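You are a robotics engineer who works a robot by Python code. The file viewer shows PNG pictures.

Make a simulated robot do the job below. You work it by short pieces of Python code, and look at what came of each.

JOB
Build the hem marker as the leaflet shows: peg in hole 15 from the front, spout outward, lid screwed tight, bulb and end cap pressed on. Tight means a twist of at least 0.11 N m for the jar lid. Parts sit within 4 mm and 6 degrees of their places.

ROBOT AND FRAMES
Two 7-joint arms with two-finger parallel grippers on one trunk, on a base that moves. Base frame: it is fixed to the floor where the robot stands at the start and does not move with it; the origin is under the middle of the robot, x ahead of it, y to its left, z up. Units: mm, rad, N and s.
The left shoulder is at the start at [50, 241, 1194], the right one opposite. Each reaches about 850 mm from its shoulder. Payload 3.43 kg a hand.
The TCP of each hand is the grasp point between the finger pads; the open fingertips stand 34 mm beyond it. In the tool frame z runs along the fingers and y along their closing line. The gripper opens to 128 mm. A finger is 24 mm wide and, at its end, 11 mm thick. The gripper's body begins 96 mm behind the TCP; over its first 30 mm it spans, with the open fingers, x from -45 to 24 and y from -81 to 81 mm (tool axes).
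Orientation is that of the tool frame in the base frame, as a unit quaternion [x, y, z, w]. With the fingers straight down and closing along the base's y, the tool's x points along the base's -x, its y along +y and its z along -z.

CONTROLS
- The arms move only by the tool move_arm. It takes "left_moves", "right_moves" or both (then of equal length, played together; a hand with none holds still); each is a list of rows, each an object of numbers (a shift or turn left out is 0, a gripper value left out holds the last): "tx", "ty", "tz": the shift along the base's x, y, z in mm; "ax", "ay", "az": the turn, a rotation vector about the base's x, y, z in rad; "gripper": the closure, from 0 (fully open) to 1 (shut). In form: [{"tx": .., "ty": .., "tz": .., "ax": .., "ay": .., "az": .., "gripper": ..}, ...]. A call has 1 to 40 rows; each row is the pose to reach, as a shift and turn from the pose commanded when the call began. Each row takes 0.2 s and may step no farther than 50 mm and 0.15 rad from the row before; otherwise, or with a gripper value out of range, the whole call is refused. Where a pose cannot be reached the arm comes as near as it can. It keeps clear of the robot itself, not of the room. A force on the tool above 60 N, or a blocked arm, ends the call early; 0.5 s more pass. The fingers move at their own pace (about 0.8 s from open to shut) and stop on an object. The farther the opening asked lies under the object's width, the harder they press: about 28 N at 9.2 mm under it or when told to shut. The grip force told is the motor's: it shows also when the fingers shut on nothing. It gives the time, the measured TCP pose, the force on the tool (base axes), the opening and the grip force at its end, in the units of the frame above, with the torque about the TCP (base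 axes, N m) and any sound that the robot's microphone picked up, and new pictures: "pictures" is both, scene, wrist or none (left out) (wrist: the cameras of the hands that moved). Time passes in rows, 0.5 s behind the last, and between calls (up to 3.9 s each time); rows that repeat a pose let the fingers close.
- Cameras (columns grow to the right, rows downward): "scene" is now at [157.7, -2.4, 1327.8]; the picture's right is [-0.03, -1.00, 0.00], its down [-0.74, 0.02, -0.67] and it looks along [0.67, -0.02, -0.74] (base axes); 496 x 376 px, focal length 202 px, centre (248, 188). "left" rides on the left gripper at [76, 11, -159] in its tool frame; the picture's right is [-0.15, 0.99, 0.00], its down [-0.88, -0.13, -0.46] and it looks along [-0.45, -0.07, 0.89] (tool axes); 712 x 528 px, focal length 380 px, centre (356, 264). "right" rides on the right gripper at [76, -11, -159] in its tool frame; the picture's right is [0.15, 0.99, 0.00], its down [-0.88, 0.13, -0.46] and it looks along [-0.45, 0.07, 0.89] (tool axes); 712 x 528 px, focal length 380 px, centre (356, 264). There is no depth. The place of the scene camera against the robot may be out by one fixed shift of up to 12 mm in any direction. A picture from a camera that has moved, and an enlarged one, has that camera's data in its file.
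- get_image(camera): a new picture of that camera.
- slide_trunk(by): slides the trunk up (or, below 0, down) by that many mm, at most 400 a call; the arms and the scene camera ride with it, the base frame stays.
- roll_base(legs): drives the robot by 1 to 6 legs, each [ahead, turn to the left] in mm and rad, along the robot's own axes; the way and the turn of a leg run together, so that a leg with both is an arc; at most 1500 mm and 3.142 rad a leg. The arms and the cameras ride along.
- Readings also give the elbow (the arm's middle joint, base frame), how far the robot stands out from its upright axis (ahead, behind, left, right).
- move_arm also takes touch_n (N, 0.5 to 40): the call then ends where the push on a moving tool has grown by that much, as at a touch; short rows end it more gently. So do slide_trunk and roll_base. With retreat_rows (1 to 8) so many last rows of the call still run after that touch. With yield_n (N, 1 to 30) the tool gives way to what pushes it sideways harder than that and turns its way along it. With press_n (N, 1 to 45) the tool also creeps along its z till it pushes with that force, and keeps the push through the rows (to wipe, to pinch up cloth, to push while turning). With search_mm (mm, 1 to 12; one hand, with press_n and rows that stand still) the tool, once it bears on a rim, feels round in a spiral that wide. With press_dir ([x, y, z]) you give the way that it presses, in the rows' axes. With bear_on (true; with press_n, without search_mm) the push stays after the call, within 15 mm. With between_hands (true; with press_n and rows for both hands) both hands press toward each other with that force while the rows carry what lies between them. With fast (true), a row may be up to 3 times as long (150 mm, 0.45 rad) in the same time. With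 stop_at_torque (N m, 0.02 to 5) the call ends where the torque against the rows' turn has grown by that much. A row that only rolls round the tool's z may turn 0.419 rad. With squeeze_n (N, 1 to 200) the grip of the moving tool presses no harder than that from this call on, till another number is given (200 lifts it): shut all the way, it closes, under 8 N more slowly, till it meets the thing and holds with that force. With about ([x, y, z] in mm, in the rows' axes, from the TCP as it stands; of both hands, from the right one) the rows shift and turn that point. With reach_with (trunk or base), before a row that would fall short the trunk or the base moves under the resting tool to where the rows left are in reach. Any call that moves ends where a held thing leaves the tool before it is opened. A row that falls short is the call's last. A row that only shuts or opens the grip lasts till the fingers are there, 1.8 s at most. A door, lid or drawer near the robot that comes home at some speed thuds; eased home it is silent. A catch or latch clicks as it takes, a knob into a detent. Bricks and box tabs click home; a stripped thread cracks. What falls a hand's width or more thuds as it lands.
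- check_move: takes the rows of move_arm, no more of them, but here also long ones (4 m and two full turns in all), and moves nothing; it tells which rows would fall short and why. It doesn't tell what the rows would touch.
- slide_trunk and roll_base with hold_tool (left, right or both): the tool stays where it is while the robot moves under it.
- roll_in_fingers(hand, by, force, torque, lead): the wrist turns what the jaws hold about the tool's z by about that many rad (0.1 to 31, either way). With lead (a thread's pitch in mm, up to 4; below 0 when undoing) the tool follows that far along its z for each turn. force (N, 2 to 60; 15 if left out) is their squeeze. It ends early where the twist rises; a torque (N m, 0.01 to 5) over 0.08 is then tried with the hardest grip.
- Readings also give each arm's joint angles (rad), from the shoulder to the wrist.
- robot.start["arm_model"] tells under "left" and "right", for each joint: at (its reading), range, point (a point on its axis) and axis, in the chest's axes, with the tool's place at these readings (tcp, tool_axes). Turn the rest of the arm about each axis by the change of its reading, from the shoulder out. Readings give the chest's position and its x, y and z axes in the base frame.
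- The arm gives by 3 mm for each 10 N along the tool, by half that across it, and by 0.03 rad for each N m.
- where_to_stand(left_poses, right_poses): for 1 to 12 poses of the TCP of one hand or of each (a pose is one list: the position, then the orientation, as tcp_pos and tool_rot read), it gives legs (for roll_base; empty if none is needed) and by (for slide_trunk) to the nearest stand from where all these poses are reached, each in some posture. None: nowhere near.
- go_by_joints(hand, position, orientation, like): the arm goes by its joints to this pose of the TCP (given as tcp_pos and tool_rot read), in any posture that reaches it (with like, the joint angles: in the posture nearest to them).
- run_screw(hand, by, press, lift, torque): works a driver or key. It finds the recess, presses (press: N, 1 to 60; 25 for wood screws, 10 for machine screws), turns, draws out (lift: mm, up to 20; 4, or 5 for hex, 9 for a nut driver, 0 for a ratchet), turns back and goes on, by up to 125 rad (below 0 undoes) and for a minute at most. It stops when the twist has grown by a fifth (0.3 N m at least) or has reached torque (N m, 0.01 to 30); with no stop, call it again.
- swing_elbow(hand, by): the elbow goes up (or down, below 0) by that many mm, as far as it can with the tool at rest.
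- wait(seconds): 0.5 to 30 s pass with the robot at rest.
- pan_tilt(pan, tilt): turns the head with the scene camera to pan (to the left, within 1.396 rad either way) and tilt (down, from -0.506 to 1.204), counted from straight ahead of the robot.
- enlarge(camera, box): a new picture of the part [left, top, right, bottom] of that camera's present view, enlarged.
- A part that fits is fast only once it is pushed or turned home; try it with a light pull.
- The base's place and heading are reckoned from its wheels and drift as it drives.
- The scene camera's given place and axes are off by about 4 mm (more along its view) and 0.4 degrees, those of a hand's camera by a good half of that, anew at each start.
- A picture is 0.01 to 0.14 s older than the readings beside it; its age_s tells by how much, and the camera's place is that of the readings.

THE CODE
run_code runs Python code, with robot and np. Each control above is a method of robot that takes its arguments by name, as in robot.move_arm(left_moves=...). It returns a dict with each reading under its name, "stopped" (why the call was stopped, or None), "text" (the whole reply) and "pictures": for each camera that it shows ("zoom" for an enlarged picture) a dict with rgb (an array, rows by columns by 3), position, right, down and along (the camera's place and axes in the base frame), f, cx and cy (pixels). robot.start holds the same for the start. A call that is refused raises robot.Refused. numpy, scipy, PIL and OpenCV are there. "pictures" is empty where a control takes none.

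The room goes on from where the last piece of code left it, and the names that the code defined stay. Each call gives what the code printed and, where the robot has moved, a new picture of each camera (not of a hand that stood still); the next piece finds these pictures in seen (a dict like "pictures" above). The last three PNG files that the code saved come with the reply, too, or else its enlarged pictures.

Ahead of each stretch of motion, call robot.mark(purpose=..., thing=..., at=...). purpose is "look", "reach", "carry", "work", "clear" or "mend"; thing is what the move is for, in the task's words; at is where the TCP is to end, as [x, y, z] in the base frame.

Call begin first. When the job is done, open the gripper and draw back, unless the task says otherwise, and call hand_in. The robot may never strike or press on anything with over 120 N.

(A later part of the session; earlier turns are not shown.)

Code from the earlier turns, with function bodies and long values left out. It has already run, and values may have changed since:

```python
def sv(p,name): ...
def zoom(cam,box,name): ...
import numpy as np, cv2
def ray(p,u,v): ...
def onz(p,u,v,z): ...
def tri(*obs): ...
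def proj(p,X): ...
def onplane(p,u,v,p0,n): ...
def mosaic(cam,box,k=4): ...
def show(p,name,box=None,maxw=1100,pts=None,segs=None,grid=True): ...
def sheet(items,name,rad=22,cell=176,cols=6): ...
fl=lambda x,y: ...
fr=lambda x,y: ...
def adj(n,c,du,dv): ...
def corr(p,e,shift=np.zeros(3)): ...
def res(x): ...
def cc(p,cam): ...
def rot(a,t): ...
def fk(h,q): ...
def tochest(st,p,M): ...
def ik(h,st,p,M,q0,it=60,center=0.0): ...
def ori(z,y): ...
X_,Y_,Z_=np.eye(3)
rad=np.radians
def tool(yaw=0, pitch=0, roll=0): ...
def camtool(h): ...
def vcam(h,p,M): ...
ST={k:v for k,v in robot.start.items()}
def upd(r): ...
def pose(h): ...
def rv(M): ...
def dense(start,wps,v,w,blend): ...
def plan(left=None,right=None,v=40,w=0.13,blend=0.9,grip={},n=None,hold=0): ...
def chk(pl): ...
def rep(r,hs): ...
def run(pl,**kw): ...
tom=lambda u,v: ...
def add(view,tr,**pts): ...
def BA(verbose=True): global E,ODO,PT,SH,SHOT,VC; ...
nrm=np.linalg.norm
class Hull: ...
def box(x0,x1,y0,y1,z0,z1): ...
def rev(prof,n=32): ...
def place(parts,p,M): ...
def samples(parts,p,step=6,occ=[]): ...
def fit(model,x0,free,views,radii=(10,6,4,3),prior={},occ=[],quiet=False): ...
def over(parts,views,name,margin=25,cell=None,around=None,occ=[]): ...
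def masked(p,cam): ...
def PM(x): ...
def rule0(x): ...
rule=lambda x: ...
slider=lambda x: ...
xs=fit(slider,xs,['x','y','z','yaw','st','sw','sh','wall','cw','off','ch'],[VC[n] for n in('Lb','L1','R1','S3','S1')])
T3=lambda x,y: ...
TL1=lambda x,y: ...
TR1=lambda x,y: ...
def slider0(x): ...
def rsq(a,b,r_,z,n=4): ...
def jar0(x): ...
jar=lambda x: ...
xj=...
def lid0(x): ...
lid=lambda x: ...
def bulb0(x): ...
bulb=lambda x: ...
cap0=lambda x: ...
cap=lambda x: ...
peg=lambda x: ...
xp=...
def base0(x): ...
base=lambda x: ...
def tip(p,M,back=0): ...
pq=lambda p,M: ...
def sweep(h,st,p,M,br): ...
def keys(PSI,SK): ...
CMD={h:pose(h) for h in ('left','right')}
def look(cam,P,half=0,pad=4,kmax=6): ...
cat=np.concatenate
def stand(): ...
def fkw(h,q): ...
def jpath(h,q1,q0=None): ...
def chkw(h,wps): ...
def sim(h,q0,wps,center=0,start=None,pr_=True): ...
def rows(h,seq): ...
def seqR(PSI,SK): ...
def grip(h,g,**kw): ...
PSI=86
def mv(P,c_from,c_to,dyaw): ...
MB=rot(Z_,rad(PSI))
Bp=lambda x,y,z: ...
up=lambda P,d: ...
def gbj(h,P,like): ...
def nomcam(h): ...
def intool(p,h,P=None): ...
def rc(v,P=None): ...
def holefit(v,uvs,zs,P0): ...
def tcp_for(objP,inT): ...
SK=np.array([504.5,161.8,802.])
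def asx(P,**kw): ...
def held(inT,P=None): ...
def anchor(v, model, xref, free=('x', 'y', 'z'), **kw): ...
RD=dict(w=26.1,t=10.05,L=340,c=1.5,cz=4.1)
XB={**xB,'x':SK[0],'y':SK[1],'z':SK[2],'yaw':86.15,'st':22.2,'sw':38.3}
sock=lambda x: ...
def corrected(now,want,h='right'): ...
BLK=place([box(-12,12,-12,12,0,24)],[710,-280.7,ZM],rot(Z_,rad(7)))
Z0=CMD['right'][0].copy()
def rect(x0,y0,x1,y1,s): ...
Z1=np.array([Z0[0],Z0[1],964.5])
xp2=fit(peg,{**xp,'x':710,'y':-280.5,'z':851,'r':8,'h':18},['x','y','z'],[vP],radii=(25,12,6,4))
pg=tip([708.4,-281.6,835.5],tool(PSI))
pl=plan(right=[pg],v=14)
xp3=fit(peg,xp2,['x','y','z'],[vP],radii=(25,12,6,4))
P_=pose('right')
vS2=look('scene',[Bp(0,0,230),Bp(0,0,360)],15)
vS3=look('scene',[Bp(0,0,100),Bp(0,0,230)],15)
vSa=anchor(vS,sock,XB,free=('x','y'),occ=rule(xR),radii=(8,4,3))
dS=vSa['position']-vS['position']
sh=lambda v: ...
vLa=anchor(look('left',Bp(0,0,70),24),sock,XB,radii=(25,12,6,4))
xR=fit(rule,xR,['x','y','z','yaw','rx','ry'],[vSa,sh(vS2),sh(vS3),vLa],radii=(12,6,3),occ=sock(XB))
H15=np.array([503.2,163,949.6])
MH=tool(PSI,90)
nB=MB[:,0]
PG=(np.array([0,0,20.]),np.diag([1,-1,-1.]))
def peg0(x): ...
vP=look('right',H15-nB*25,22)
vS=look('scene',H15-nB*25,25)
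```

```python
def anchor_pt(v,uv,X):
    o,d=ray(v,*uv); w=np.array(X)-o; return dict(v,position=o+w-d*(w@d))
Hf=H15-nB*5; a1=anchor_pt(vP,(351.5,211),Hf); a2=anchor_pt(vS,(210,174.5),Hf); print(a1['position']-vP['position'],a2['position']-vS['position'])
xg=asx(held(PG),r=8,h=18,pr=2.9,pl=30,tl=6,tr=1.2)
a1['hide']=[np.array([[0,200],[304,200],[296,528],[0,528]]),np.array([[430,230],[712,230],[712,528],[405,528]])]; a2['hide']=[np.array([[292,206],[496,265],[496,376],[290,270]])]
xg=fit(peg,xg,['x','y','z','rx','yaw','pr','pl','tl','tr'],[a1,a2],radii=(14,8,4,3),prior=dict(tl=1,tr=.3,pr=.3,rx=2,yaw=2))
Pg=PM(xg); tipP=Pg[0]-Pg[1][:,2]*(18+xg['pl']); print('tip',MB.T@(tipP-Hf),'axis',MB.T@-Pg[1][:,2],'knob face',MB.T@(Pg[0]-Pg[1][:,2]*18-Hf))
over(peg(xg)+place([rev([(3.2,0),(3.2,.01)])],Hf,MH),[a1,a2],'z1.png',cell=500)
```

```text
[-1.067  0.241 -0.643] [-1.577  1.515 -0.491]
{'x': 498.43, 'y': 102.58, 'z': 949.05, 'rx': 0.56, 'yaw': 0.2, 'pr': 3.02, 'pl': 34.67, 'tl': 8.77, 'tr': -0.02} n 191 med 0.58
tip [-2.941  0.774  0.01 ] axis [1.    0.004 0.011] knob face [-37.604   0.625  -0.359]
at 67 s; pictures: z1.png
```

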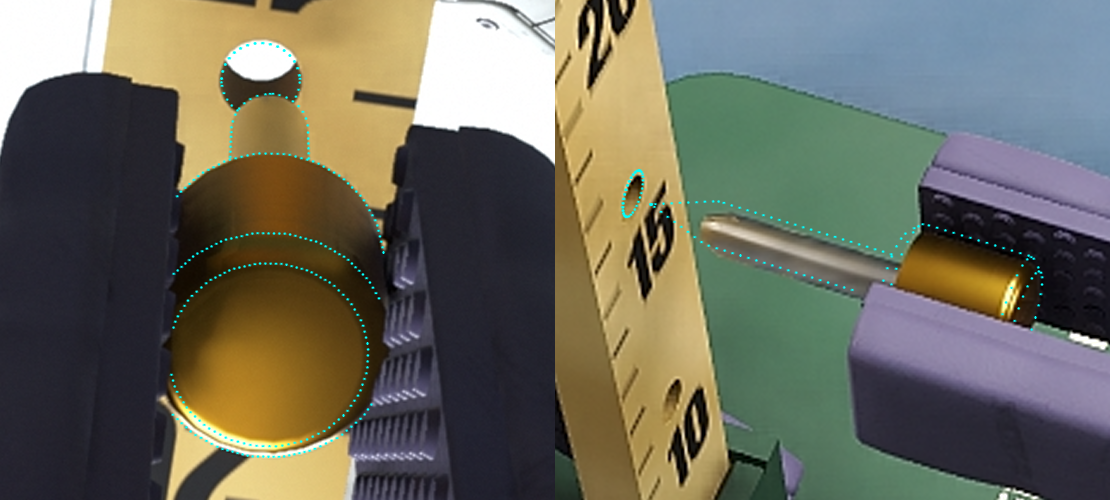

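```python
tp,e=tri((a1,356.5,229),(a2,236.5,186.7)); print(MB.T@(tp-Hf),e)
xg=asx((tp-nB*48,held(PG)[1]),r=8,h=18,pr=3,pl=30,tl=6,tr=1.2)
xg=fit(peg,xg,['x','y','z','rx','yaw','pl','tl','tr'],[a1,a2,a2],radii=(8,4,3),prior=dict(tl=.5,tr=.2,pl=.5,rx=2,yaw=2))
Pg=PM(xg); tipP=Pg[0]-Pg[1][:,2]*(18+xg['pl']); print('tip',MB.T@(tipP-Hf),'axis',MB.T@-Pg[1][:,2],'knob face',MB.T@(Pg[0]-Pg[1][:,2]*18-Hf))
over(peg(xg)+place([rev([(3.2,0),(3.2,.01)])],Hf,MH),[a1,a2],'z1.png',cell=500)
```

```text
[-10.564   0.666  -1.292] [0.2, 0.2]
{'x': 498.43, 'y': 100.97, 'z': 948.85, 'rx': -1.27, 'yaw': 0.06, 'pl': 28.88, 'tl': 5.85, 'tr': 1.13} n 238 med 0.68
tip [-10.336   0.525  -1.743] axis [ 1.     0.002 -0.021] knob face [-39.213   0.469  -1.133]
at 67 s; pictures: z1.png
```

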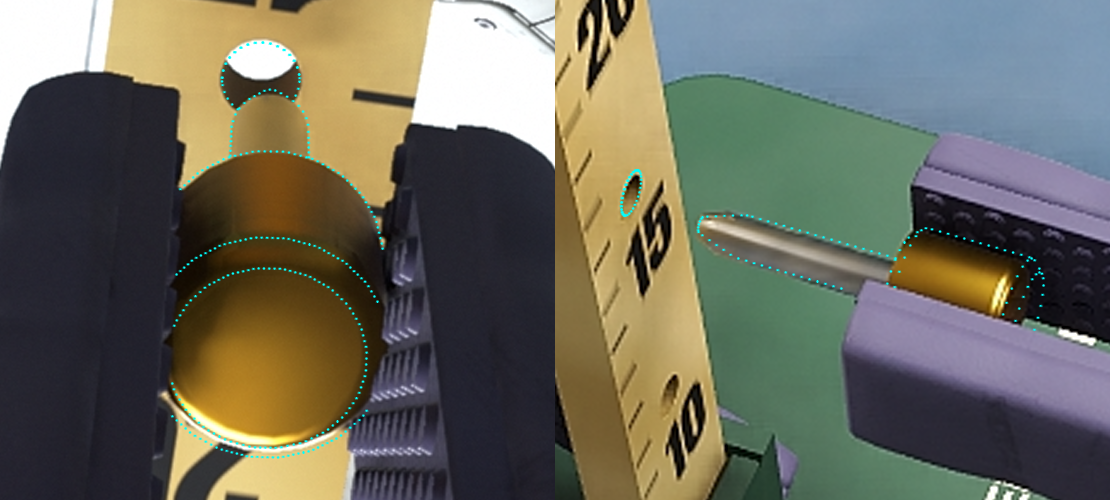

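```python
c=CMD['right'][0]+MB@[0,-.6,1.4]
robot.mark(purpose='work',thing='peg into hole 15',at=(c+nB*33.2).round().tolist())
r=run(plan(right=[(c+nB*6,MH),(c+nB*33.2,MH)],v=7,blend=.3),touch_n=8)
vP=look('right',H15-nB*12,22); vS=look('scene',H15-nB*5,20); sv(vP,'z1.png'); a2=anchor(vS,rule,xR,free=('x','y'),radii=(8,4,3),prior=dict(x=1,y=1))
xg2={**xg,**dict(zip('xyz',Pg[0]+MB@[33.2,-.5,1.2]))}
over(peg(xg2),[dict(vS,position=vS['position']+[-1.577,1.515,-.491])],'z2.png',cell=500)
```

```text
t 68.6 stopped: None chest [136.1, -0.5, 1191.7]
  right [500.3 116.6 951.2] err [-0.2  0.3  0.2] [ 0.2  0.1 -0.1] F [-0.2, -0.5, 0.4] M [-0.04, 0.01, 0.0] open 14.4 grip 27.8 q [0.229, 0.764, -0.871, 2.049, 2.248, -0.281, -1.595]
  > right joints allow a turn about the tool's z of: [5.061, -1.745]
{'x': 504.38, 'y': 162.73} n 199 med 0.78
at 69 s; pictures: scene, right, z1.png, z2.png
```

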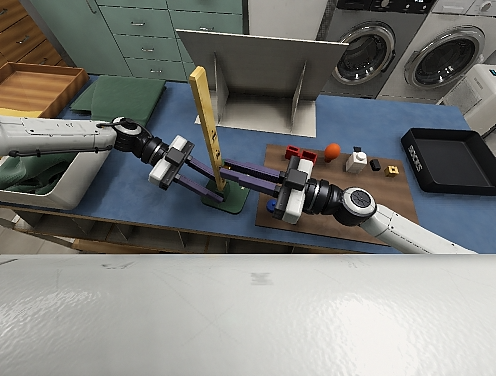

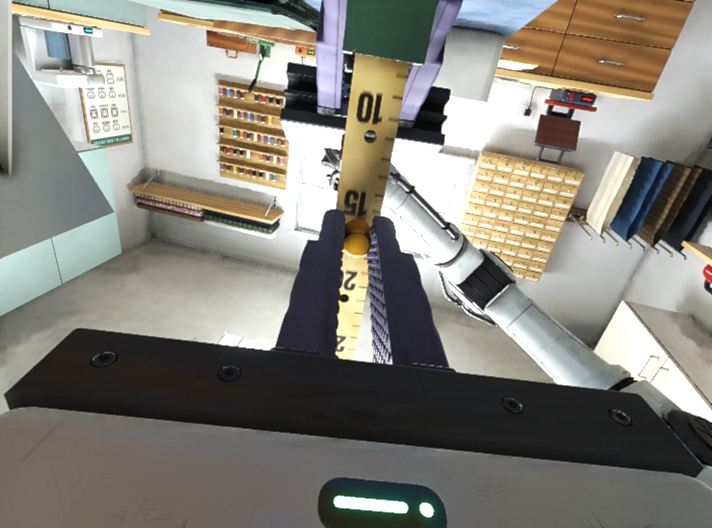

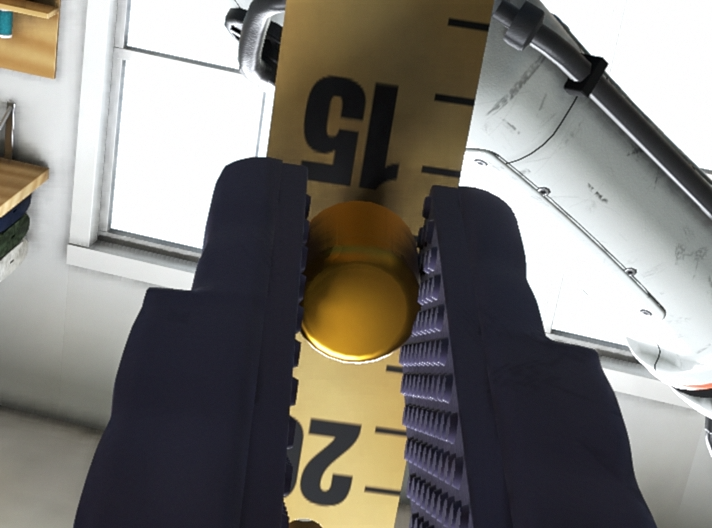

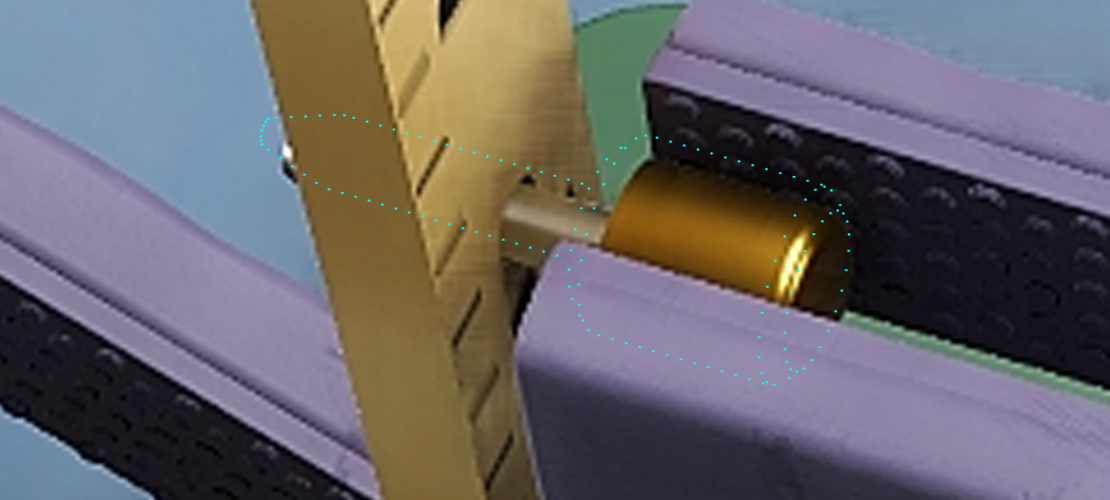

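```python
def sceneref():
    v=look('scene',Bp(0,0,60),30); a=anchor(v,sock,XB,free=('x','y'),occ=rule(xR),radii=(8,4,3),quiet=True); return a['position']-v['position']
dS=sceneref(); a2=sh(vS); print(dS)
xR2=fit(rule,xR,['rx'],[a2,sh(look('scene',[Bp(0,0,230),Bp(0,0,360)],15))],radii=(6,3)); pR,MR_=PM(xR2); Hf=pR+MR_@[-5,0,138]; print(Hf)
def pegon(x): return place(peg0({**xg,**x}),Hf-nB*(x['gap']+x['h']),MH@PG[1])
xq=fit(pegon,dict(gap=9,h=16),['gap','h'],[a2],radii=(5,3),occ=rule(xR2),prior=dict(h=1))
over(pegon(xq)+rule(xR2)+place([rev([(3.2,0),(3.2,-.1)])],Hf,MH),[a2],'z1.png',around=(Hf,16),margin=0)
```

```text
[0.698 0.313 0.   ]
{'rx': -0.6} n 309 med 0.27
[504.603 157.945 950.521]
{'gap': 9.55, 'h': 16.13} n 52 med 0.47
at 69 s; pictures: z1.png
```

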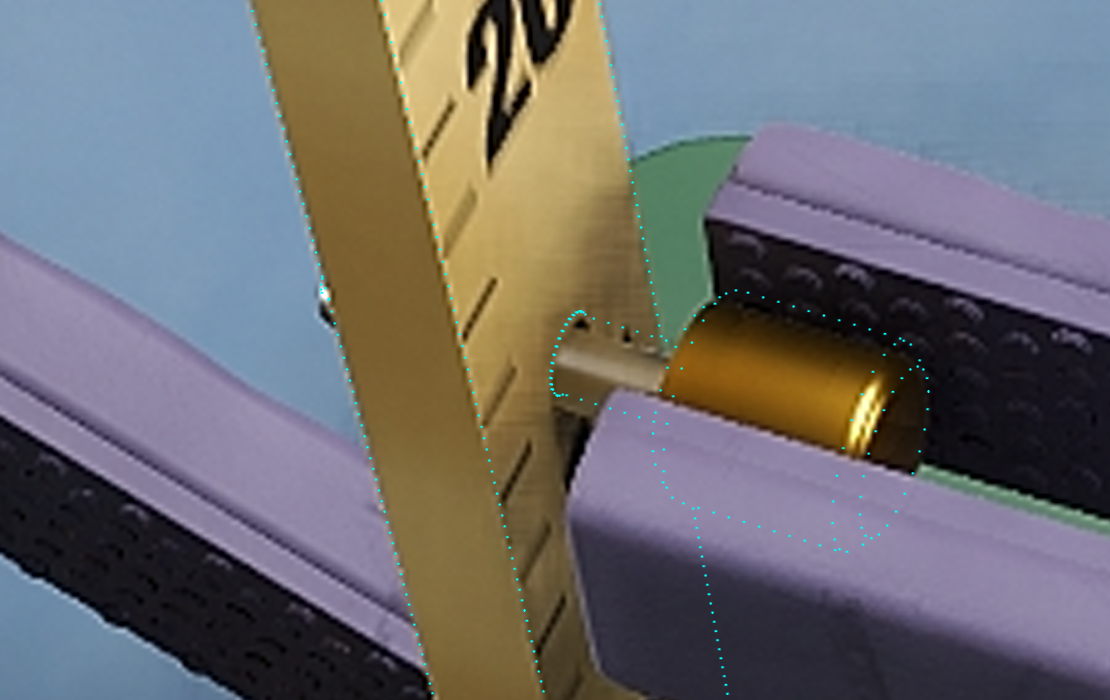

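```python
r=run(plan(right=[(CMD['right'][0]+nB*3.2,MH)],n=1))
def peggap(name='z1.png'):
    global dS,xR2,Hf
    dS=sceneref(); a2=sh(look('scene',H15-nB*5,20))
    xR2=fit(rule,xR,['rx'],[a2,sh(look('scene',[Bp(0,0,230),Bp(0,0,360)],15))],radii=(6,3)); pR,MR_=PM(xR2); Hf=pR+MR_@[-5,0,137.5]
    xq=fit(pegon,dict(gap=7,h=16),['gap'],[a2],radii=(6,4,3),occ=rule(xR2)); over(pegon(xq)+rule(xR2),[a2],name,around=(Hf,16),margin=0,cell=450)
peggap()
xs.update(x=688.3,y=9.2,z=805.7); ps,Ms=PM(xs)
for pit in(40,50,60):
    sg=tip(ps+Ms@[6,-27,12*np.sin(rad(pit))+2.5],tool(xs['yaw'],pit)); inS=(sg[1].T@(ps-sg[0]),sg[1].T@Ms)
    w=[(CMD['right'][0]-nB*40,MH),(sg[0]+[-35,0,60],sg[1]),sg,up(sg,120),tcp_for((Bp(-50,-20,365),MB),inS),tcp_for((Bp(0,0,360),MB),inS),tcp_for((Bp(0,0,152),MB),inS)]
    print(pit,chkw('right',w)); sim('right',ST['right_joint angles'],w)
```

```text
t 69.4 stopped: None chest [136.2, -0.9, 1192.2]
  right [500.8 119.9 950.6] err [ 0.   0.4 -0.4] [ 0.2 -0.2 -0.1] F [-0.9, -0.1, -0.7] M [-0.03, -0.01, 0.03] open 14.4 grip 28.1 q [0.255, 0.77, -0.904, 2.044, 2.297, -0.262, -1.639]
  > right joints allow a turn about the tool's z of: [5.061, -1.745]
{'rx': -0.22} n 308 med 0.24
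{'gap': 5.49} n 52 med 0.49
40 right hand would fall short: row 2 (row 2: the arm would meet the robot's body; short by 72.0 mm and 0.733 rad; another posture of the arm reaches the last pose
   0 [ 0.11  0.85 -0.75  2.09  2.37 -0.35 -1.71] err 0.0 margin 0.42 elbow [ 349. -424.  981.]
   1 [ 0.23 -0.04 -0.52  2.09  2.67  1.83 -2.45] err 86.6 margin 0.02 elbow [ 330. -175.  895.]
   2 [ 0.21  0.   -0.47  1.9   2.72  1.61 -2.37] err 0.0 margin 0.15 elbow [ 327. -189.  893.]
   3 [ 0.44 -0.07 -0.44  2.05  2.72  1.96 -2.54] err 0.0 margin 0.05 elbow [ 384. -148.  921.]
   4 [ 0.95 -0.32  0.48  2.49  2.84  1.99 -2.98] err 683.5 margin 0.02 elbow [ 468.  -65. 1033.]
   5 [ 0.95 -0.38  0.26  2.49  2.84  1.99 -2.98] err 657.1 margin 0.02 elbow [ 458.  -45. 1040.]
   6 [ 0.22 -0.09 -0.34  2.49  2.84  1.94 -2.98] err 588.2 margin 0.02 elbow [ 324. -162.  896.]
50 right hand would fall short: row 5, 6, 7 (row 5: joint 5, 7 at its end (1 is at the shoulder); short by 203.0 mm and 1.169 rad; another posture of the arm reaches the last pose
   0 [ 0.11  0.85 -0.75  2.09  2.37 -0.35 -1.71] err 0.0 margin 0.42 elbow [ 349. -424.  981.]
   1 [ 0.45  0.34 -0.94  2.12  2.84  1.88 -1.93] err 4.3 margin 0.02 elbow [ 409. -264.  929.]
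   2 [ 0.42  0.36 -0.94  1.92  2.84  1.65 -1.86] err 0.3 margin 0.02 elbow [ 402. -274.  927.]
   3 [ 0.51  0.22 -0.75  2.11  2.84  1.93 -2.18] err 0.3 margin 0.02 elbow [ 421. -226.  933.]
   4 [ 0.77 -0.38  0.37  2.49  2.84  1.99 -2.98] err 612.2 margin 0.02 elbow [429. -55. 998.]
   5 [ 0.77 -0.38  0.14  2.49  2.84  1.99 -2.98] err 593.1 margin 0.02 elbow [427. -51. 999.]
   6 [ 0.16  0.23 -0.37  2.49  2.84  1.69 -2.98] err 525.2 margin 0.02 elbow [ 333. -262.  896.]
60 right hand would fall short: row 5, 6, 7 (row 5: joint 5 at its end (1 is at the shoulder); short by 198.0 mm and 1.152 rad; another posture of the arm reaches the last pose
   0 [ 0.11  0.85 -0.75  2.09  2.37 -0.35 -1.71] err 0.0 margin 0.42 elbow [ 349. -424.  981.]
   1 [ 0.28  0.29 -0.93  2.1   2.51  1.72 -1.98] err 0.0 margin 0.16 elbow [ 361. -263.  905.]
   2 [ 0.27  0.31 -0.92  1.88  2.53  1.52 -1.85] err 0.0 margin 0.33 elbow [ 361. -270.  906.]
   3 [ 0.42  0.25 -0.84  2.12  2.63  1.81 -2.12] err 0.0 margin 0.2 elbow [ 400. -241.  921.]
   4 [ 0.59 -0.38  0.25  2.49  2.84  1.99 -2.98] err 569.6 margin 0.02 elbow [390. -64. 962.]
   5 [ 0.59 -0.38  0.03  2.49  2.84  1.99 -2.98] err 547.4 margin 0.02 elbow [388. -60. 964.]
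   6 [ 0.26  0.65 -0.44  2.49  2.84  1.43 -2.98] err 523.7 margin 0.02 elbow [ 379. -372.  954.]
at 69 s; pictures: scene, right, z1.png
```

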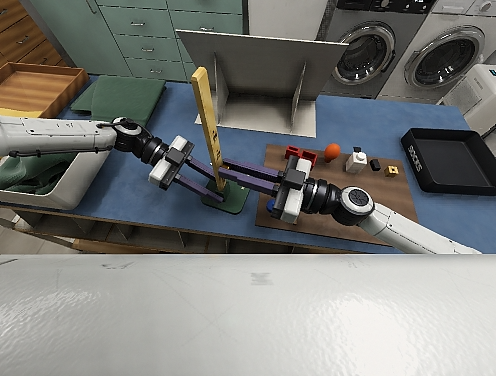

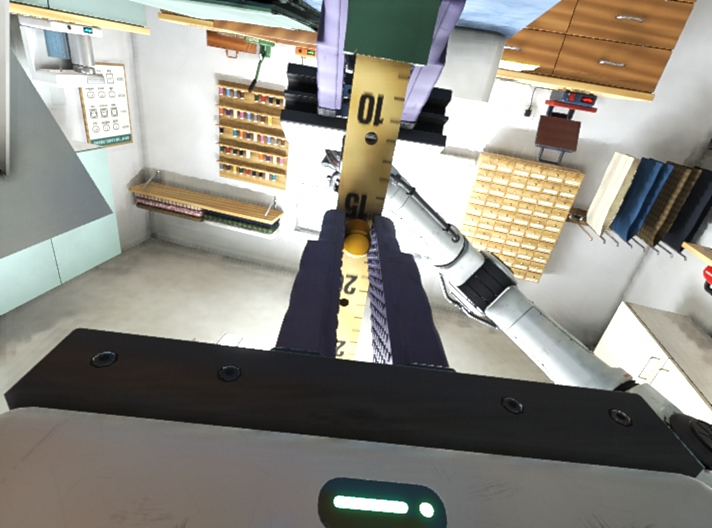

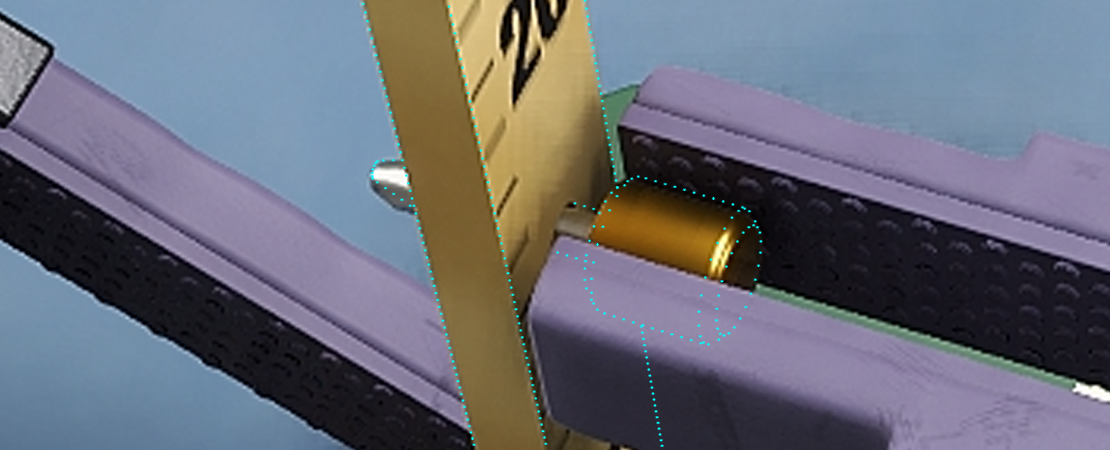

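```python
for pit in(40,50):
  for via in(([560,20,960],tool(75,35)),([600,0,960],tool(55,25)),([570,20,970],tool(86,15))):
    sg=tip(ps+Ms@[6,-27,12*np.sin(rad(pit))+2.5],tool(xs['yaw'],pit)); inS=(sg[1].T@(ps-sg[0]),sg[1].T@Ms)
    w=[(CMD['right'][0]-nB*30,MH),via,(sg[0]+[-35,0,60],sg[1]),sg,up(sg,60),tcp_for((Bp(-50,-20,365),MB),inS),tcp_for((Bp(0,0,360),MB),inS),tcp_for((Bp(0,0,152),MB),inS)]
    print(pit,via[0],chkw('right',w)); sim('right',ST['right_joint angles'],w)
```

```text
40 [560, 20, 960] every row is in reach
   0 [ 0.15  0.83 -0.8   2.08  2.35 -0.33 -1.69] err 0.0 margin 0.43 elbow [ 356. -418.  978.]
   1 [ 2.49  0.42 -2.55  2.32  2.84  0.06 -0.82] err 152.4 margin 0.02 elbow [ 462. -281. 1411.]
   2 [ 2.85 -0.38 -2.55  2.27  2.84  0.22  1.29] err 286.7 margin 0.02 elbow [ 311.  -71. 1459.]
   3 [ 2.67 -0.38 -2.55  2.23  2.84  0.39  1.12] err 371.0 margin 0.02 elbow [ 355.  -58. 1437.]
   4 [ 2.77 -0.38 -2.55  2.2   2.84  0.19  1.23] err 349.9 margin 0.02 elbow [ 329.  -66. 1451.]
   5 [ 2.59  0.63 -2.16  1.93  2.54 -0.77 -0.31] err 296.8 margin 0.02 elbow [ 437. -341. 1408.]
   6 [ 2.57  0.47 -2.13  1.89  2.55 -0.68 -0.23] err 0.0 margin 0.31 elbow [ 442. -294. 1425.]
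   7 [ 2.34  0.22 -2.51  2.08  2.32 -0.01 -0.18] err 0.0 margin 0.06 elbow [ 488. -209. 1392.]
40 [600, 0, 960] every row is in reach
   0 [ 0.15  0.83 -0.8   2.08  2.35 -0.33 -1.69] err 0.0 margin 0.43 elbow [ 356. -418.  978.]
   1 [ 2.61  0.16 -2.55  2.26  2.8  -0.02 -0.27] err 196.2 margin 0.02 elbow [ 424. -208. 1449.]
   2 [ 2.85 -0.38 -2.55  2.27  2.84  0.22  1.29] err 286.7 margin 0.02 elbow [ 311.  -71. 1459.]
   3 [ 2.67 -0.38 -2.55  2.23  2.84  0.39  1.12] err 371.0 margin 0.02 elbow [ 355.  -58. 1437.]
   4 [ 2.77 -0.38 -2.55  2.2   2.84  0.19  1.23] err 349.9 margin 0.02 elbow [ 329.  -66. 1451.]
   5 [ 2.59  0.63 -2.16  1.93  2.54 -0.77 -0.31] err 296.8 margin 0.02 elbow [ 437. -341. 1408.]
   6 [ 2.57  0.47 -2.13  1.89  2.55 -0.68 -0.23] err 0.0 margin 0.31 elbow [ 442. -294. 1425.]
   7 [ 2.34  0.22 -2.51  2.08  2.32 -0.01 -0.18] err 0.0 margin 0.06 elbow [ 488. -209. 1392.]
40 [570, 20, 970] every row is in reach
   0 [ 0.15  0.83 -0.8   2.08  2.35 -0.33 -1.69] err 0.0 margin 0.43 elbow [ 356. -418.  978.]
   1 [ 2.35  0.4  -2.52  2.    2.23 -0.61 -0.25] err 82.9 margin 0.02 elbow [ 490. -264. 1385.]
   2 [ 1.95  0.27 -2.36  2.09  0.95 -1.26  2.41] err 3.0 margin 0.02 elbow [ 545. -206. 1290.]
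   3 [ 1.8   0.24 -2.44  1.9   0.84 -1.16  2.4 ] err 0.0 margin 0.13 elbow [ 556. -196. 1245.]
   4 [ 1.95  0.29 -2.38  1.99  0.96 -1.18  2.32] err 0.0 margin 0.15 elbow [ 545. -213. 1290.]
   5 [ 2.39  0.71 -1.9   1.93  2.29 -0.89 -0.13] err 0.0 margin 0.18 elbow [ 470. -351. 1368.]
   6 [ 2.38  0.55 -1.9   1.89  2.27 -0.8  -0.03] err 0.0 margin 0.58 elbow [ 477. -305. 1387.]
   7 [ 2.3   0.27 -2.46  2.08  1.67 -0.07  0.44] err 0.2 margin 0.11 elbow [ 497. -221. 1381.]
50 [560, 20, 960] every row is in reach
   0 [ 0.15  0.83 -0.8   2.08  2.35 -0.33 -1.69] err 0.0 margin 0.43 elbow [ 356. -418.  978.]
   1 [ 2.49  0.42 -2.55  2.32  2.84  0.06 -0.82] err 152.4 margin 0.02 elbow [ 462. -281. 1411.]
   2 [ 2.95 -0.38 -2.55  2.45  2.84  0.58  1.11] err 368.3 margin 0.02 elbow [ 284.  -79. 1467.]
   3 [ 2.48 -0.38 -2.55  2.49  2.84  1.03  0.56] err 484.6 margin 0.02 elbow [ 396.  -47. 1406.]
   4 [ 2.92 -0.38 -2.55  2.42  2.84  0.6   1.  ] err 475.0 margin 0.02 elbow [ 292.  -76. 1465.]
   5 [ 2.65  0.71 -2.3   2.06  2.68 -0.54 -0.5 ] err 357.3 margin 0.02 elbow [ 425. -368. 1402.]
   6 [ 2.62  0.54 -2.25  2.03  2.71 -0.42 -0.43] err 0.0 margin 0.15 elbow [ 432. -318. 1424.]
   7 [ 2.22  0.36 -2.51  2.15  2.52  0.17 -0.56] err 0.0 margin 0.05 elbow [ 512. -246. 1358.]
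50 [600, 0, 960] every row is in reach
   0 [ 0.15  0.83 -0.8   2.08  2.35 -0.33 -1.69] err 0.0 margin 0.43 elbow [ 356. -418.  978.]
   1 [ 2.61  0.16 -2.55  2.26  2.8  -0.02 -0.27] err 196.2 margin 0.02 elbow [ 424. -208. 1449.]
   2 [ 2.95 -0.38 -2.55  2.44  2.84  0.55  1.14] err 344.2 margin 0.02 elbow [ 284.  -79. 1467.]
   3 [ 2.48 -0.38 -2.55  2.49  2.84  1.03  0.56] err 484.3 margin 0.02 elbow [ 396.  -47. 1406.]
   4 [ 2.92 -0.38 -2.55  2.42  2.84  0.6   1.01] err 474.7 margin 0.02 elbow [ 292.  -76. 1465.]
   5 [ 2.65  0.71 -2.3   2.06  2.68 -0.54 -0.5 ] err 357.3 margin 0.02 elbow [ 425. -368. 1402.]
   6 [ 2.62  0.54 -2.25  2.03  2.71 -0.42 -0.43] err 0.0 margin 0.15 elbow [ 432. -318. 1424.]
   7 [ 2.22  0.36 -2.51  2.15  2.52  0.17 -0.56] err 0.0 margin 0.05 elbow [ 512. -246. 1358.]
50 [570, 20, 970] every row is in reach
   0 [ 0.15  0.83 -0.8   2.08  2.35 -0.33 -1.69] err 0.0 margin 0.43 elbow [ 356. -418.  978.]
   1 [ 2.35  0.4  -2.52  2.    2.23 -0.61 -0.25] err 82.9 margin 0.02 elbow [ 490. -264. 1385.]
   2 [ 1.78  0.26 -2.3   2.12  0.74 -1.55  2.49] err 3.3 margin 0.02 elbow [ 557. -200. 1241.]
   3 [ 1.65  0.24 -2.38  1.92  0.63 -1.42  2.48] err 0.0 margin 0.19 elbow [ 560. -194. 1202.]
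   4 [ 1.79  0.29 -2.32  2.03  0.73 -1.45  2.41] err 0.0 margin 0.21 elbow [ 556. -210. 1246.]
   5 [ 2.41  0.82 -2.    2.06  2.31 -0.67 -0.2 ] err 2.1 margin 0.02 elbow [ 459. -383. 1354.]
   6 [ 2.42  0.64 -2.01  2.03  2.28 -0.55 -0.08] err 0.0 margin 0.46 elbow [ 468. -335. 1381.]
   7 [ 2.27  0.29 -2.55  2.15  2.25  0.23 -0.24] err 18.6 margin 0.02 elbow [ 502. -228. 1374.]
at 69 s; pictures: scene
```

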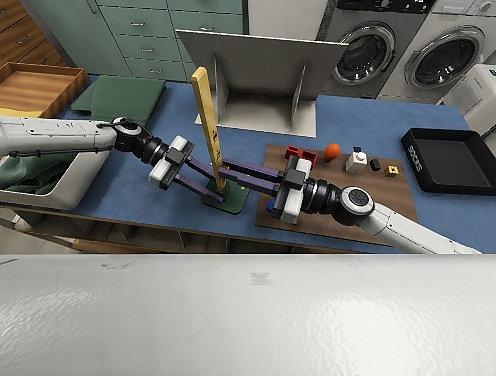

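```python
pit=45; sg=tip(ps+Ms@[6,-27,11.5],tool(xs['yaw'],pit)); inS=(sg[1].T@(ps-sg[0]),sg[1].T@Ms)
robot.mark(purpose='clear',thing='peg',at=(CMD['right'][0]-nB*30).round().tolist())
r=grip('right',34)
pl=plan(right=[(CMD['right'][0]-nB*42,MH),([590,-10,960],tool(62,30)),(sg[0]+[-38,5,48],sg[1])],v=40,w=.13,grip={'right':104}); chk(pl)
t=robot.check_move(right_moves=rows('right',pl['right']))['text']
if t.startswith('every'):
    robot.mark(purpose='reach',thing='red holder',at=sg[0].round().tolist()); r=run(pl)
    vA=look('right',cat(slider(xs))); vS=sh(look('scene',cat(slider(xs))))
    xs1=fit(slider,xs,['x','y','z','yaw'],[vA],radii=(20,10,6,3)); over(slider(xs1),[vA],'z1.png',cell=450)
    peggap('z2.png')
```

```text
t 70.2 stopped: None chest [136.2, -0.9, 1192.2]
  right [501.  120.  950.4] err [ 0.2  0.5 -0.6] [ 0.1 -0.1 -0.1] F [0.0, 0.5, 0.0] M [-0.01, 0.0, 0.04] open 34.4 grip 0.0 q [0.257, 0.77, -0.904, 2.044, 2.297, -0.262, -1.637]
  > right joints allow a turn about the tool's z of: [5.061, -1.745]
every row is in reach
t 76.1 stopped: None chest [136.2, -1.0, 1192.4]
  right [629.9  -9.7 890.1] err [0.9 0.6 0.9] [-0.1  0.1  0. ] F [0.0, -1.3, 0.7] M [0.03, -0.01, -0.03] open 103.6 grip 0.0 q [0.328, 0.194, -0.763, 2.084, -0.365, -1.843, 1.012]
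  > right joints allow a turn about the tool's z of: [0.873, -5.585]
{'x': 688.81, 'y': 6.92, 'z': 807.75, 'yaw': -7.83} n 680 med 0.53
{'rx': -0.18} n 316 med 0.26
{'gap': 6.18} n 62 med 0.96
at 76 s; pictures: scene, right, z1.png, z2.png
```

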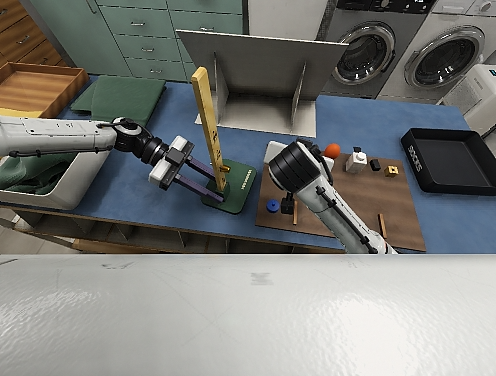

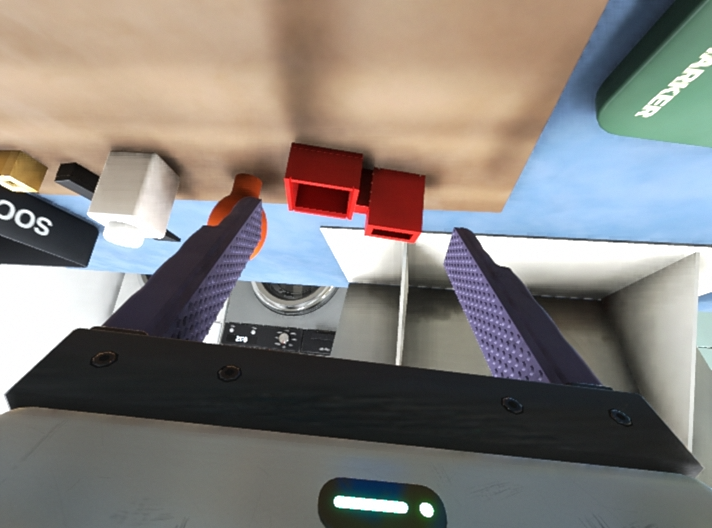

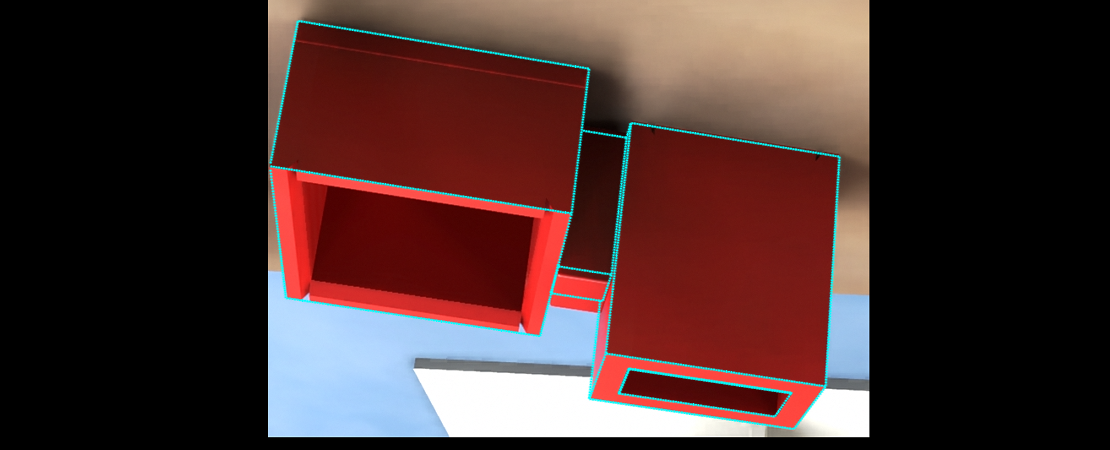

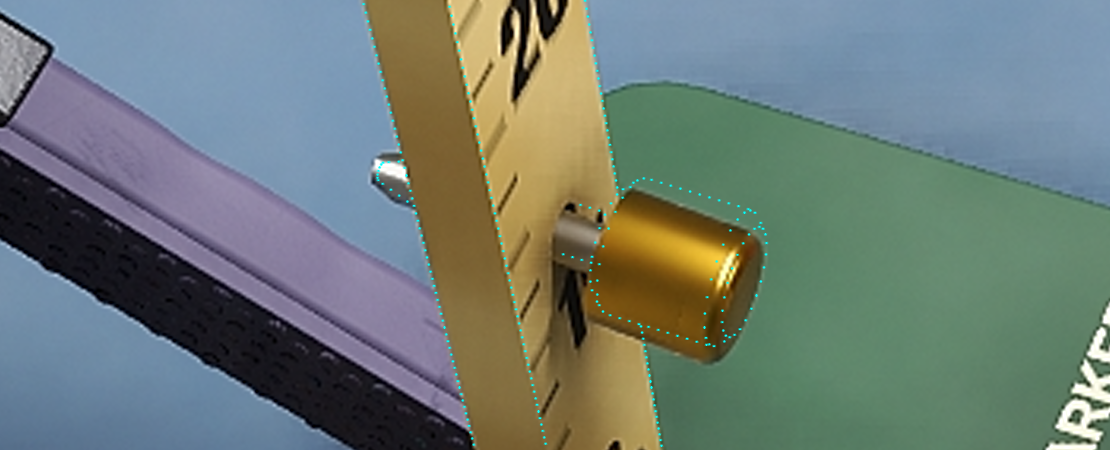

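```python
vjar0=look('right',cat(jar(xj)),3)
xs.update(x=688.5,y=7.6,z=806.3,yaw=-7.5); ps,Ms=PM(xs); sg=tip(ps+Ms@[6,-27,11.5],tool(xs['yaw'],45)); inS=(sg[1].T@(ps-sg[0]),sg[1].T@Ms)
print(ST['right_elbow'],chkw('right',[sg,up(sg,60),tcp_for((Bp(-50,-20,365),MB),inS),tcp_for((Bp(0,0,360),MB),inS),tcp_for((Bp(0,0,152),MB),inS)]))
pl=plan(right=[sg],v=22); pl['right'].append(sg+(0,)); r=run(pl)
vA=look('right',cat(slider(xs)),2); SD={k:xs[k] for k in('st','sw','sh','wall','cw','off','ch')}
xi=fit(slider,asx(inS,**SD),['x','y','z','yaw','rx','ry'],[intool(vA,'right')],radii=(20,10,6,3)); print(inS[0]); over(slider(xi),[intool(vA,'right')],'z1.png',cell=450)
```

```text
[369.8, -230.9, 907.0] every row is in reach
t 78.7 stopped: None chest [136.2, -0.9, 1192.3]
  right [667.3 -16.2 841.6] err [ 0.2  0.6 -0.2] [-0.2  0.1  0.1] F [-0.1, 1.1, 0.1] M [-0.03, 0.01, -0.01] open 88.1 grip 27.9 q [0.318, 0.234, -0.726, 1.909, -0.319, -1.644, 1.065]
  > right joints allow a turn about the tool's z of: [1.047, -5.585]
{'x': 10.41, 'y': 27.29, 'z': 37.85, 'yaw': -0.0, 'rx': -0.38, 'ry': 0.06} n 622 med 0.36
[12.374 27.    37.889]
at 79 s; pictures: scene, right, z1.png
```

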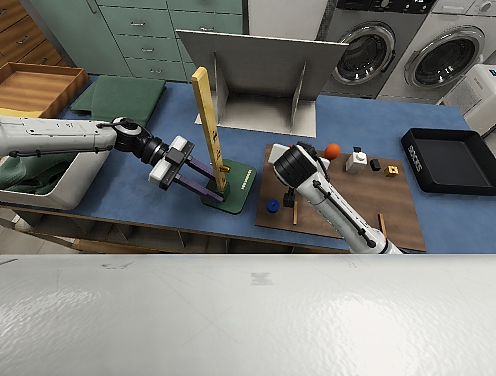

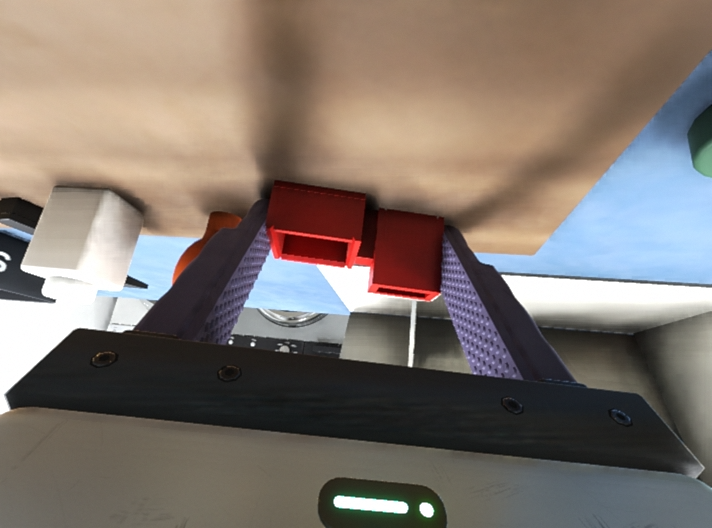

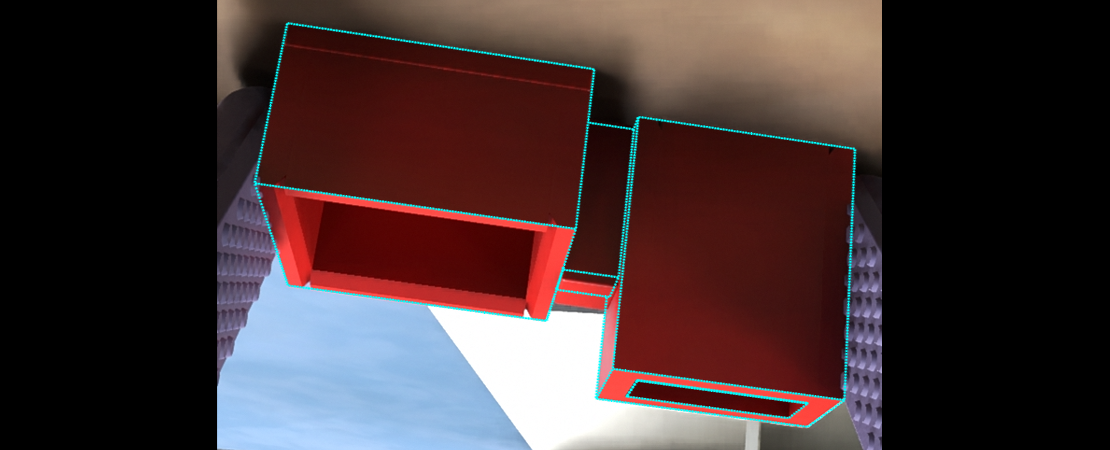

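```python
inS=(PM(xi)[0],inS[1])
def handboxes(op):
    o=op/2; B={'f+tip':(-12,12,o,o+12,5,34),'f-tip':(-12,12,-o-12,-o,5,34),'f+':(-14,14,o,o+22,-96,5),'f-':(-14,14,-o-22,-o,-96,5),'bar':(-45,24,-max(70,o+20),max(70,o+20),-126,-96),'body':(-48,26,-85,85,-160,-126),'cam':(52,100,-26,26,-200,-145),'arm':(0,80,-15,15,-200,-170),'wrist':(-48,48,-48,48,-285,-160)}
    return B
def clear(seq,pts,op):
    out={}
    for p,M,*_ in seq:
        L=(np.array(pts)-p)@M
        for n,b in handboxes(op).items():
            b=np.array(b).reshape(3,2); d=nrm(np.maximum(np.maximum(b[:,0]-L,L-b[:,1]),0),axis=1).min(); out[n]=min(out.get(n,1e9),round(float(d),1))
    return out
RULEPTS=np.array([Bp(x,y,z) for x in(-5,5) for y in(-13,0,13) for z in np.linspace(62,351,60)])
TOP=np.array([504.2,162.8,1152.3]); ov=tcp_for((TOP+[0,0,8],MB),inS)
pl=plan(right=[up(sg,70),tcp_for((TOP+MB@[-55,-25,16],MB),inS),up(ov,8),ov],v=38,w=.13,blend=.7); chk(pl); print(clear(pl['right'],RULEPTS,88),clear([up(ov,-210)],RULEPTS,104))
robot.mark(purpose='carry',thing='red holder onto the rule',at=up(ov,-207)[0].round().tolist())
r=run(pl)
vA=look('right',[TOP+MB@[0,0,-25],TOP+MB@[0,-50,35]],24); dS=sceneref(); vS=sh(look('scene',[TOP+MB@[0,0,-25],TOP+MB@[0,-50,35]],24)); sv(vA,'z1.png'); sv(vS,'z2.png')
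```

```text
every row is in reach
{'f+tip': 10.0, 'f-tip': 58.6, 'f+': 34.5, 'f-': 67.3, 'bar': 92.7, 'body': 77.5, 'cam': 124.1, 'arm': 135.1, 'wrist': 102.1} {'f+tip': 12.1, 'f-tip': 65.9, 'f+': 12.1, 'f-': 65.9, 'bar': 49.5, 'body': 68.6, 'cam': 152.7, 'arm': 133.6, 'wrist': 92.6}
t 82.7 stopped: None chest [136.3, -0.9, 1192.0]
  right [ 530.   141.9 1193. ] err [-0.1  0.4 -1.4] [0.1 0.  0.1] F [0.3, -1.0, -0.7] M [-0.04, 0.02, 0.02] open 88.1 grip 27.9 q [1.312, 0.311, -0.658, 1.972, 1.403, -1.67, 0.234]
  > right joints allow a turn about the tool's z of: [2.793, -3.142]
at 83 s; pictures: scene, right, z1.png, z2.png
```

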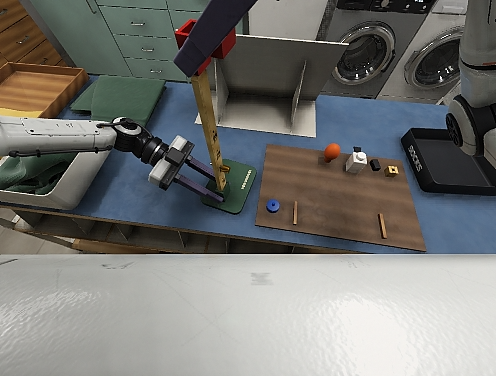

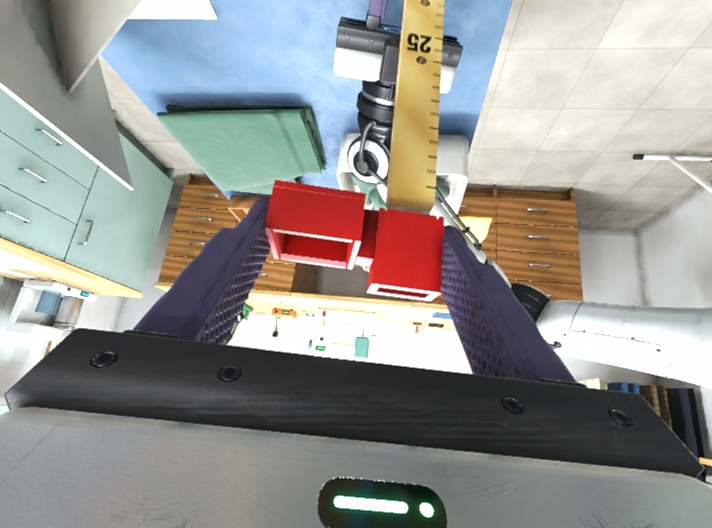

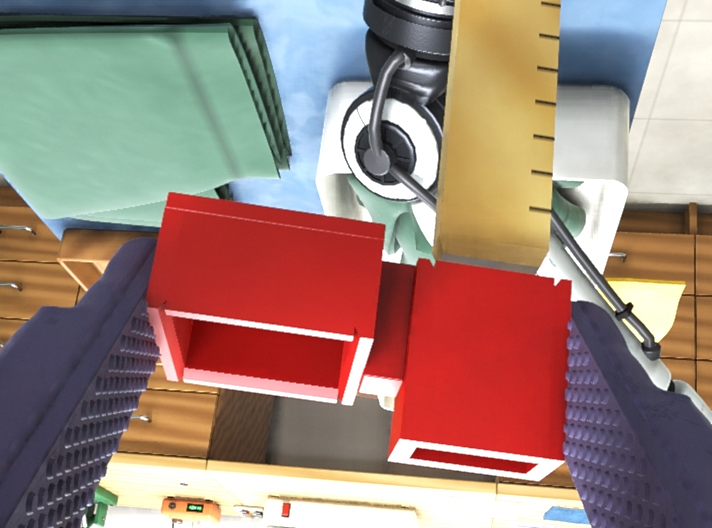

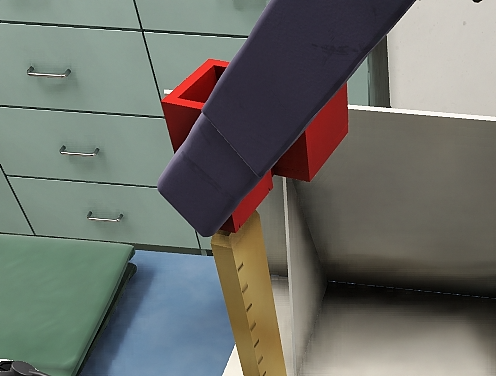

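```python
def fingers(P,op):
    o=op/2; return place([np.r_[box(-12.5,12.5,s*o,s*(o+12),5,34.5),box(-14,14,s*o,s*(o+22),-96,5)] for s in(1,-1)],*P)
def rel(views,mA,xA,mB,xB_,freeB,occA=[],occB=[],radii=(14,8,4,3),it=2):
    # mA is the fixed part; each view is shifted onto it, then part B is fitted in all views
    out=[]
    for v in views:
        fr=('x','y','z'); out.append(anchor(v,mA,xA,free=fr,occ=occA,radii=radii,prior=dict(x=1.5,y=1.5,z=1.5)))
    return fit(mB,xB_,freeB,out,occ=occB,radii=radii),out
fg=fingers(pose('right'),88); xS=asx(held(inS),**SD)
vS=sh(look('scene',[TOP+MB@[0,0,-10],TOP+MB@[0,-40,25]],18)); vA=look('right',[TOP+MB@[0,0,-20],TOP+MB@[0,-10,30]],18)
xS,vv=rel([vA,vS],rule,xR2,slider,xS,['x','y','z','yaw','rx','ry'],occA=fg+slider(xS),occB=fg)
pR,MR_=PM(xR2); TOPm=pR+MR_[:,2]*340; print(TOPm,'sleeve vs top',MB.T@(PM(xS)[0]-TOPm),np.degrees(rv(MR_.T@PM(xS)[1])))
over(rule(xR2)+slider(xS),vv,'z1.png',around=(TOP+[0,0,12],26),cell=560,margin=0,occ=fg)
```

```text
{'x': 503.71, 'y': 154.66, 'z': 814.45} n 94 med 0.44
{'x': 504.51, 'y': 161.44, 'z': 812.42} n 43 med 0.16
{'x': 504.01, 'y': 159.86, 'z': 1160.29, 'yaw': 0.19, 'rx': -2.12, 'ry': 1.01} n 430 med 0.71
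[ 505.728  162.574 1152.472] sleeve vs top [-2.831  1.52   7.818] [ 0.702  1.877 -0.11 ]
at 83 s; pictures: z1.png
```

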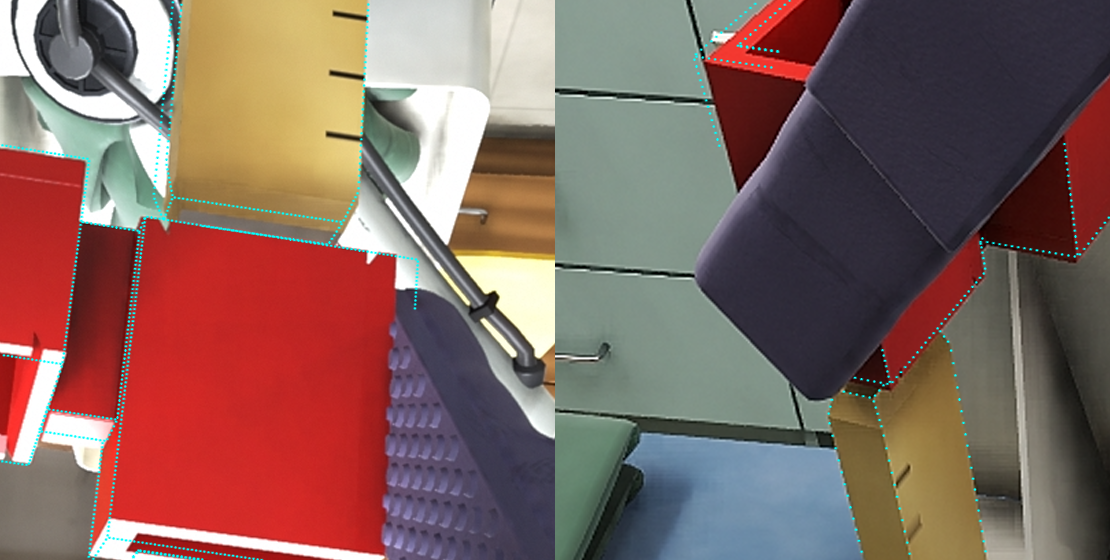

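```python
def anchor2(v,model,x,**kw):
    # shift the camera across its line of sight only
    parts=model(x); c=cat(parts).mean(0); o,d=ray(v,v['rgb'].shape[1]/2,v['rgb'].shape[0]/2); e1=np.cross(d,Z_); e1/=nrm(e1); e2=np.cross(d,e1)
    s=fit(lambda y:[V+e1*y['a']+e2*y['b'] for V in parts],dict(a=0,b=0),['a','b'],[v],prior=dict(a=3,b=3),**kw); return dict(v,position=v['position']-e1*s['a']-e2*s['b'])
def pivoted(model0,x,piv):
    return lambda y:place([V-piv for V in model0(y)],*PM(y))
xS=asx(held(PM(xi)),**SD); P_=pose('right')
a1=anchor2(intool(vA,'right',P_),slider,xS,occ=fg,radii=(8,4,3)); a2=anchor2(vS,slider,xS,occ=fg,radii=(10,6,3))
vA4=intool(look('right',[TOP+[0,0,-130],TOP],14),'right',P_)
ruleT=pivoted(rule0,None,np.array([0,0,340.])); xT=fit(ruleT,asx((TOP+[1,0,0],MR_),**RD),['x','y','z','rx','ry','yaw'],[a1,a2,a2,vA4],occ=fg+slider(xS),radii=(12,6,4,3),prior=dict(yaw=.2))
print('sleeve vs top',MB.T@(PM(xS)[0]-PM(xT)[0]),np.degrees(rv(PM(xT)[1].T@PM(xS)[1])))
over(ruleT(xT)+slider(xS),[a1,a2],'z1.png',around=(TOP+[0,0,12],26),cell=560,margin=0,occ=fg)
```

```text
{'a': 0.06, 'b': 0.01} n 434 med 0.53
{'a': 2.91, 'b': -0.13} n 101 med 0.27
{'x': 503.72, 'y': 164.61, 'z': 1152.79, 'rx': 0.2, 'ry': -0.15, 'yaw': -0.12} n 382 med 0.29
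sleeve vs top [-1.392 -0.457  6.151] [ 0.235 -0.035  0.102]
at 83 s; pictures: z1.png
```

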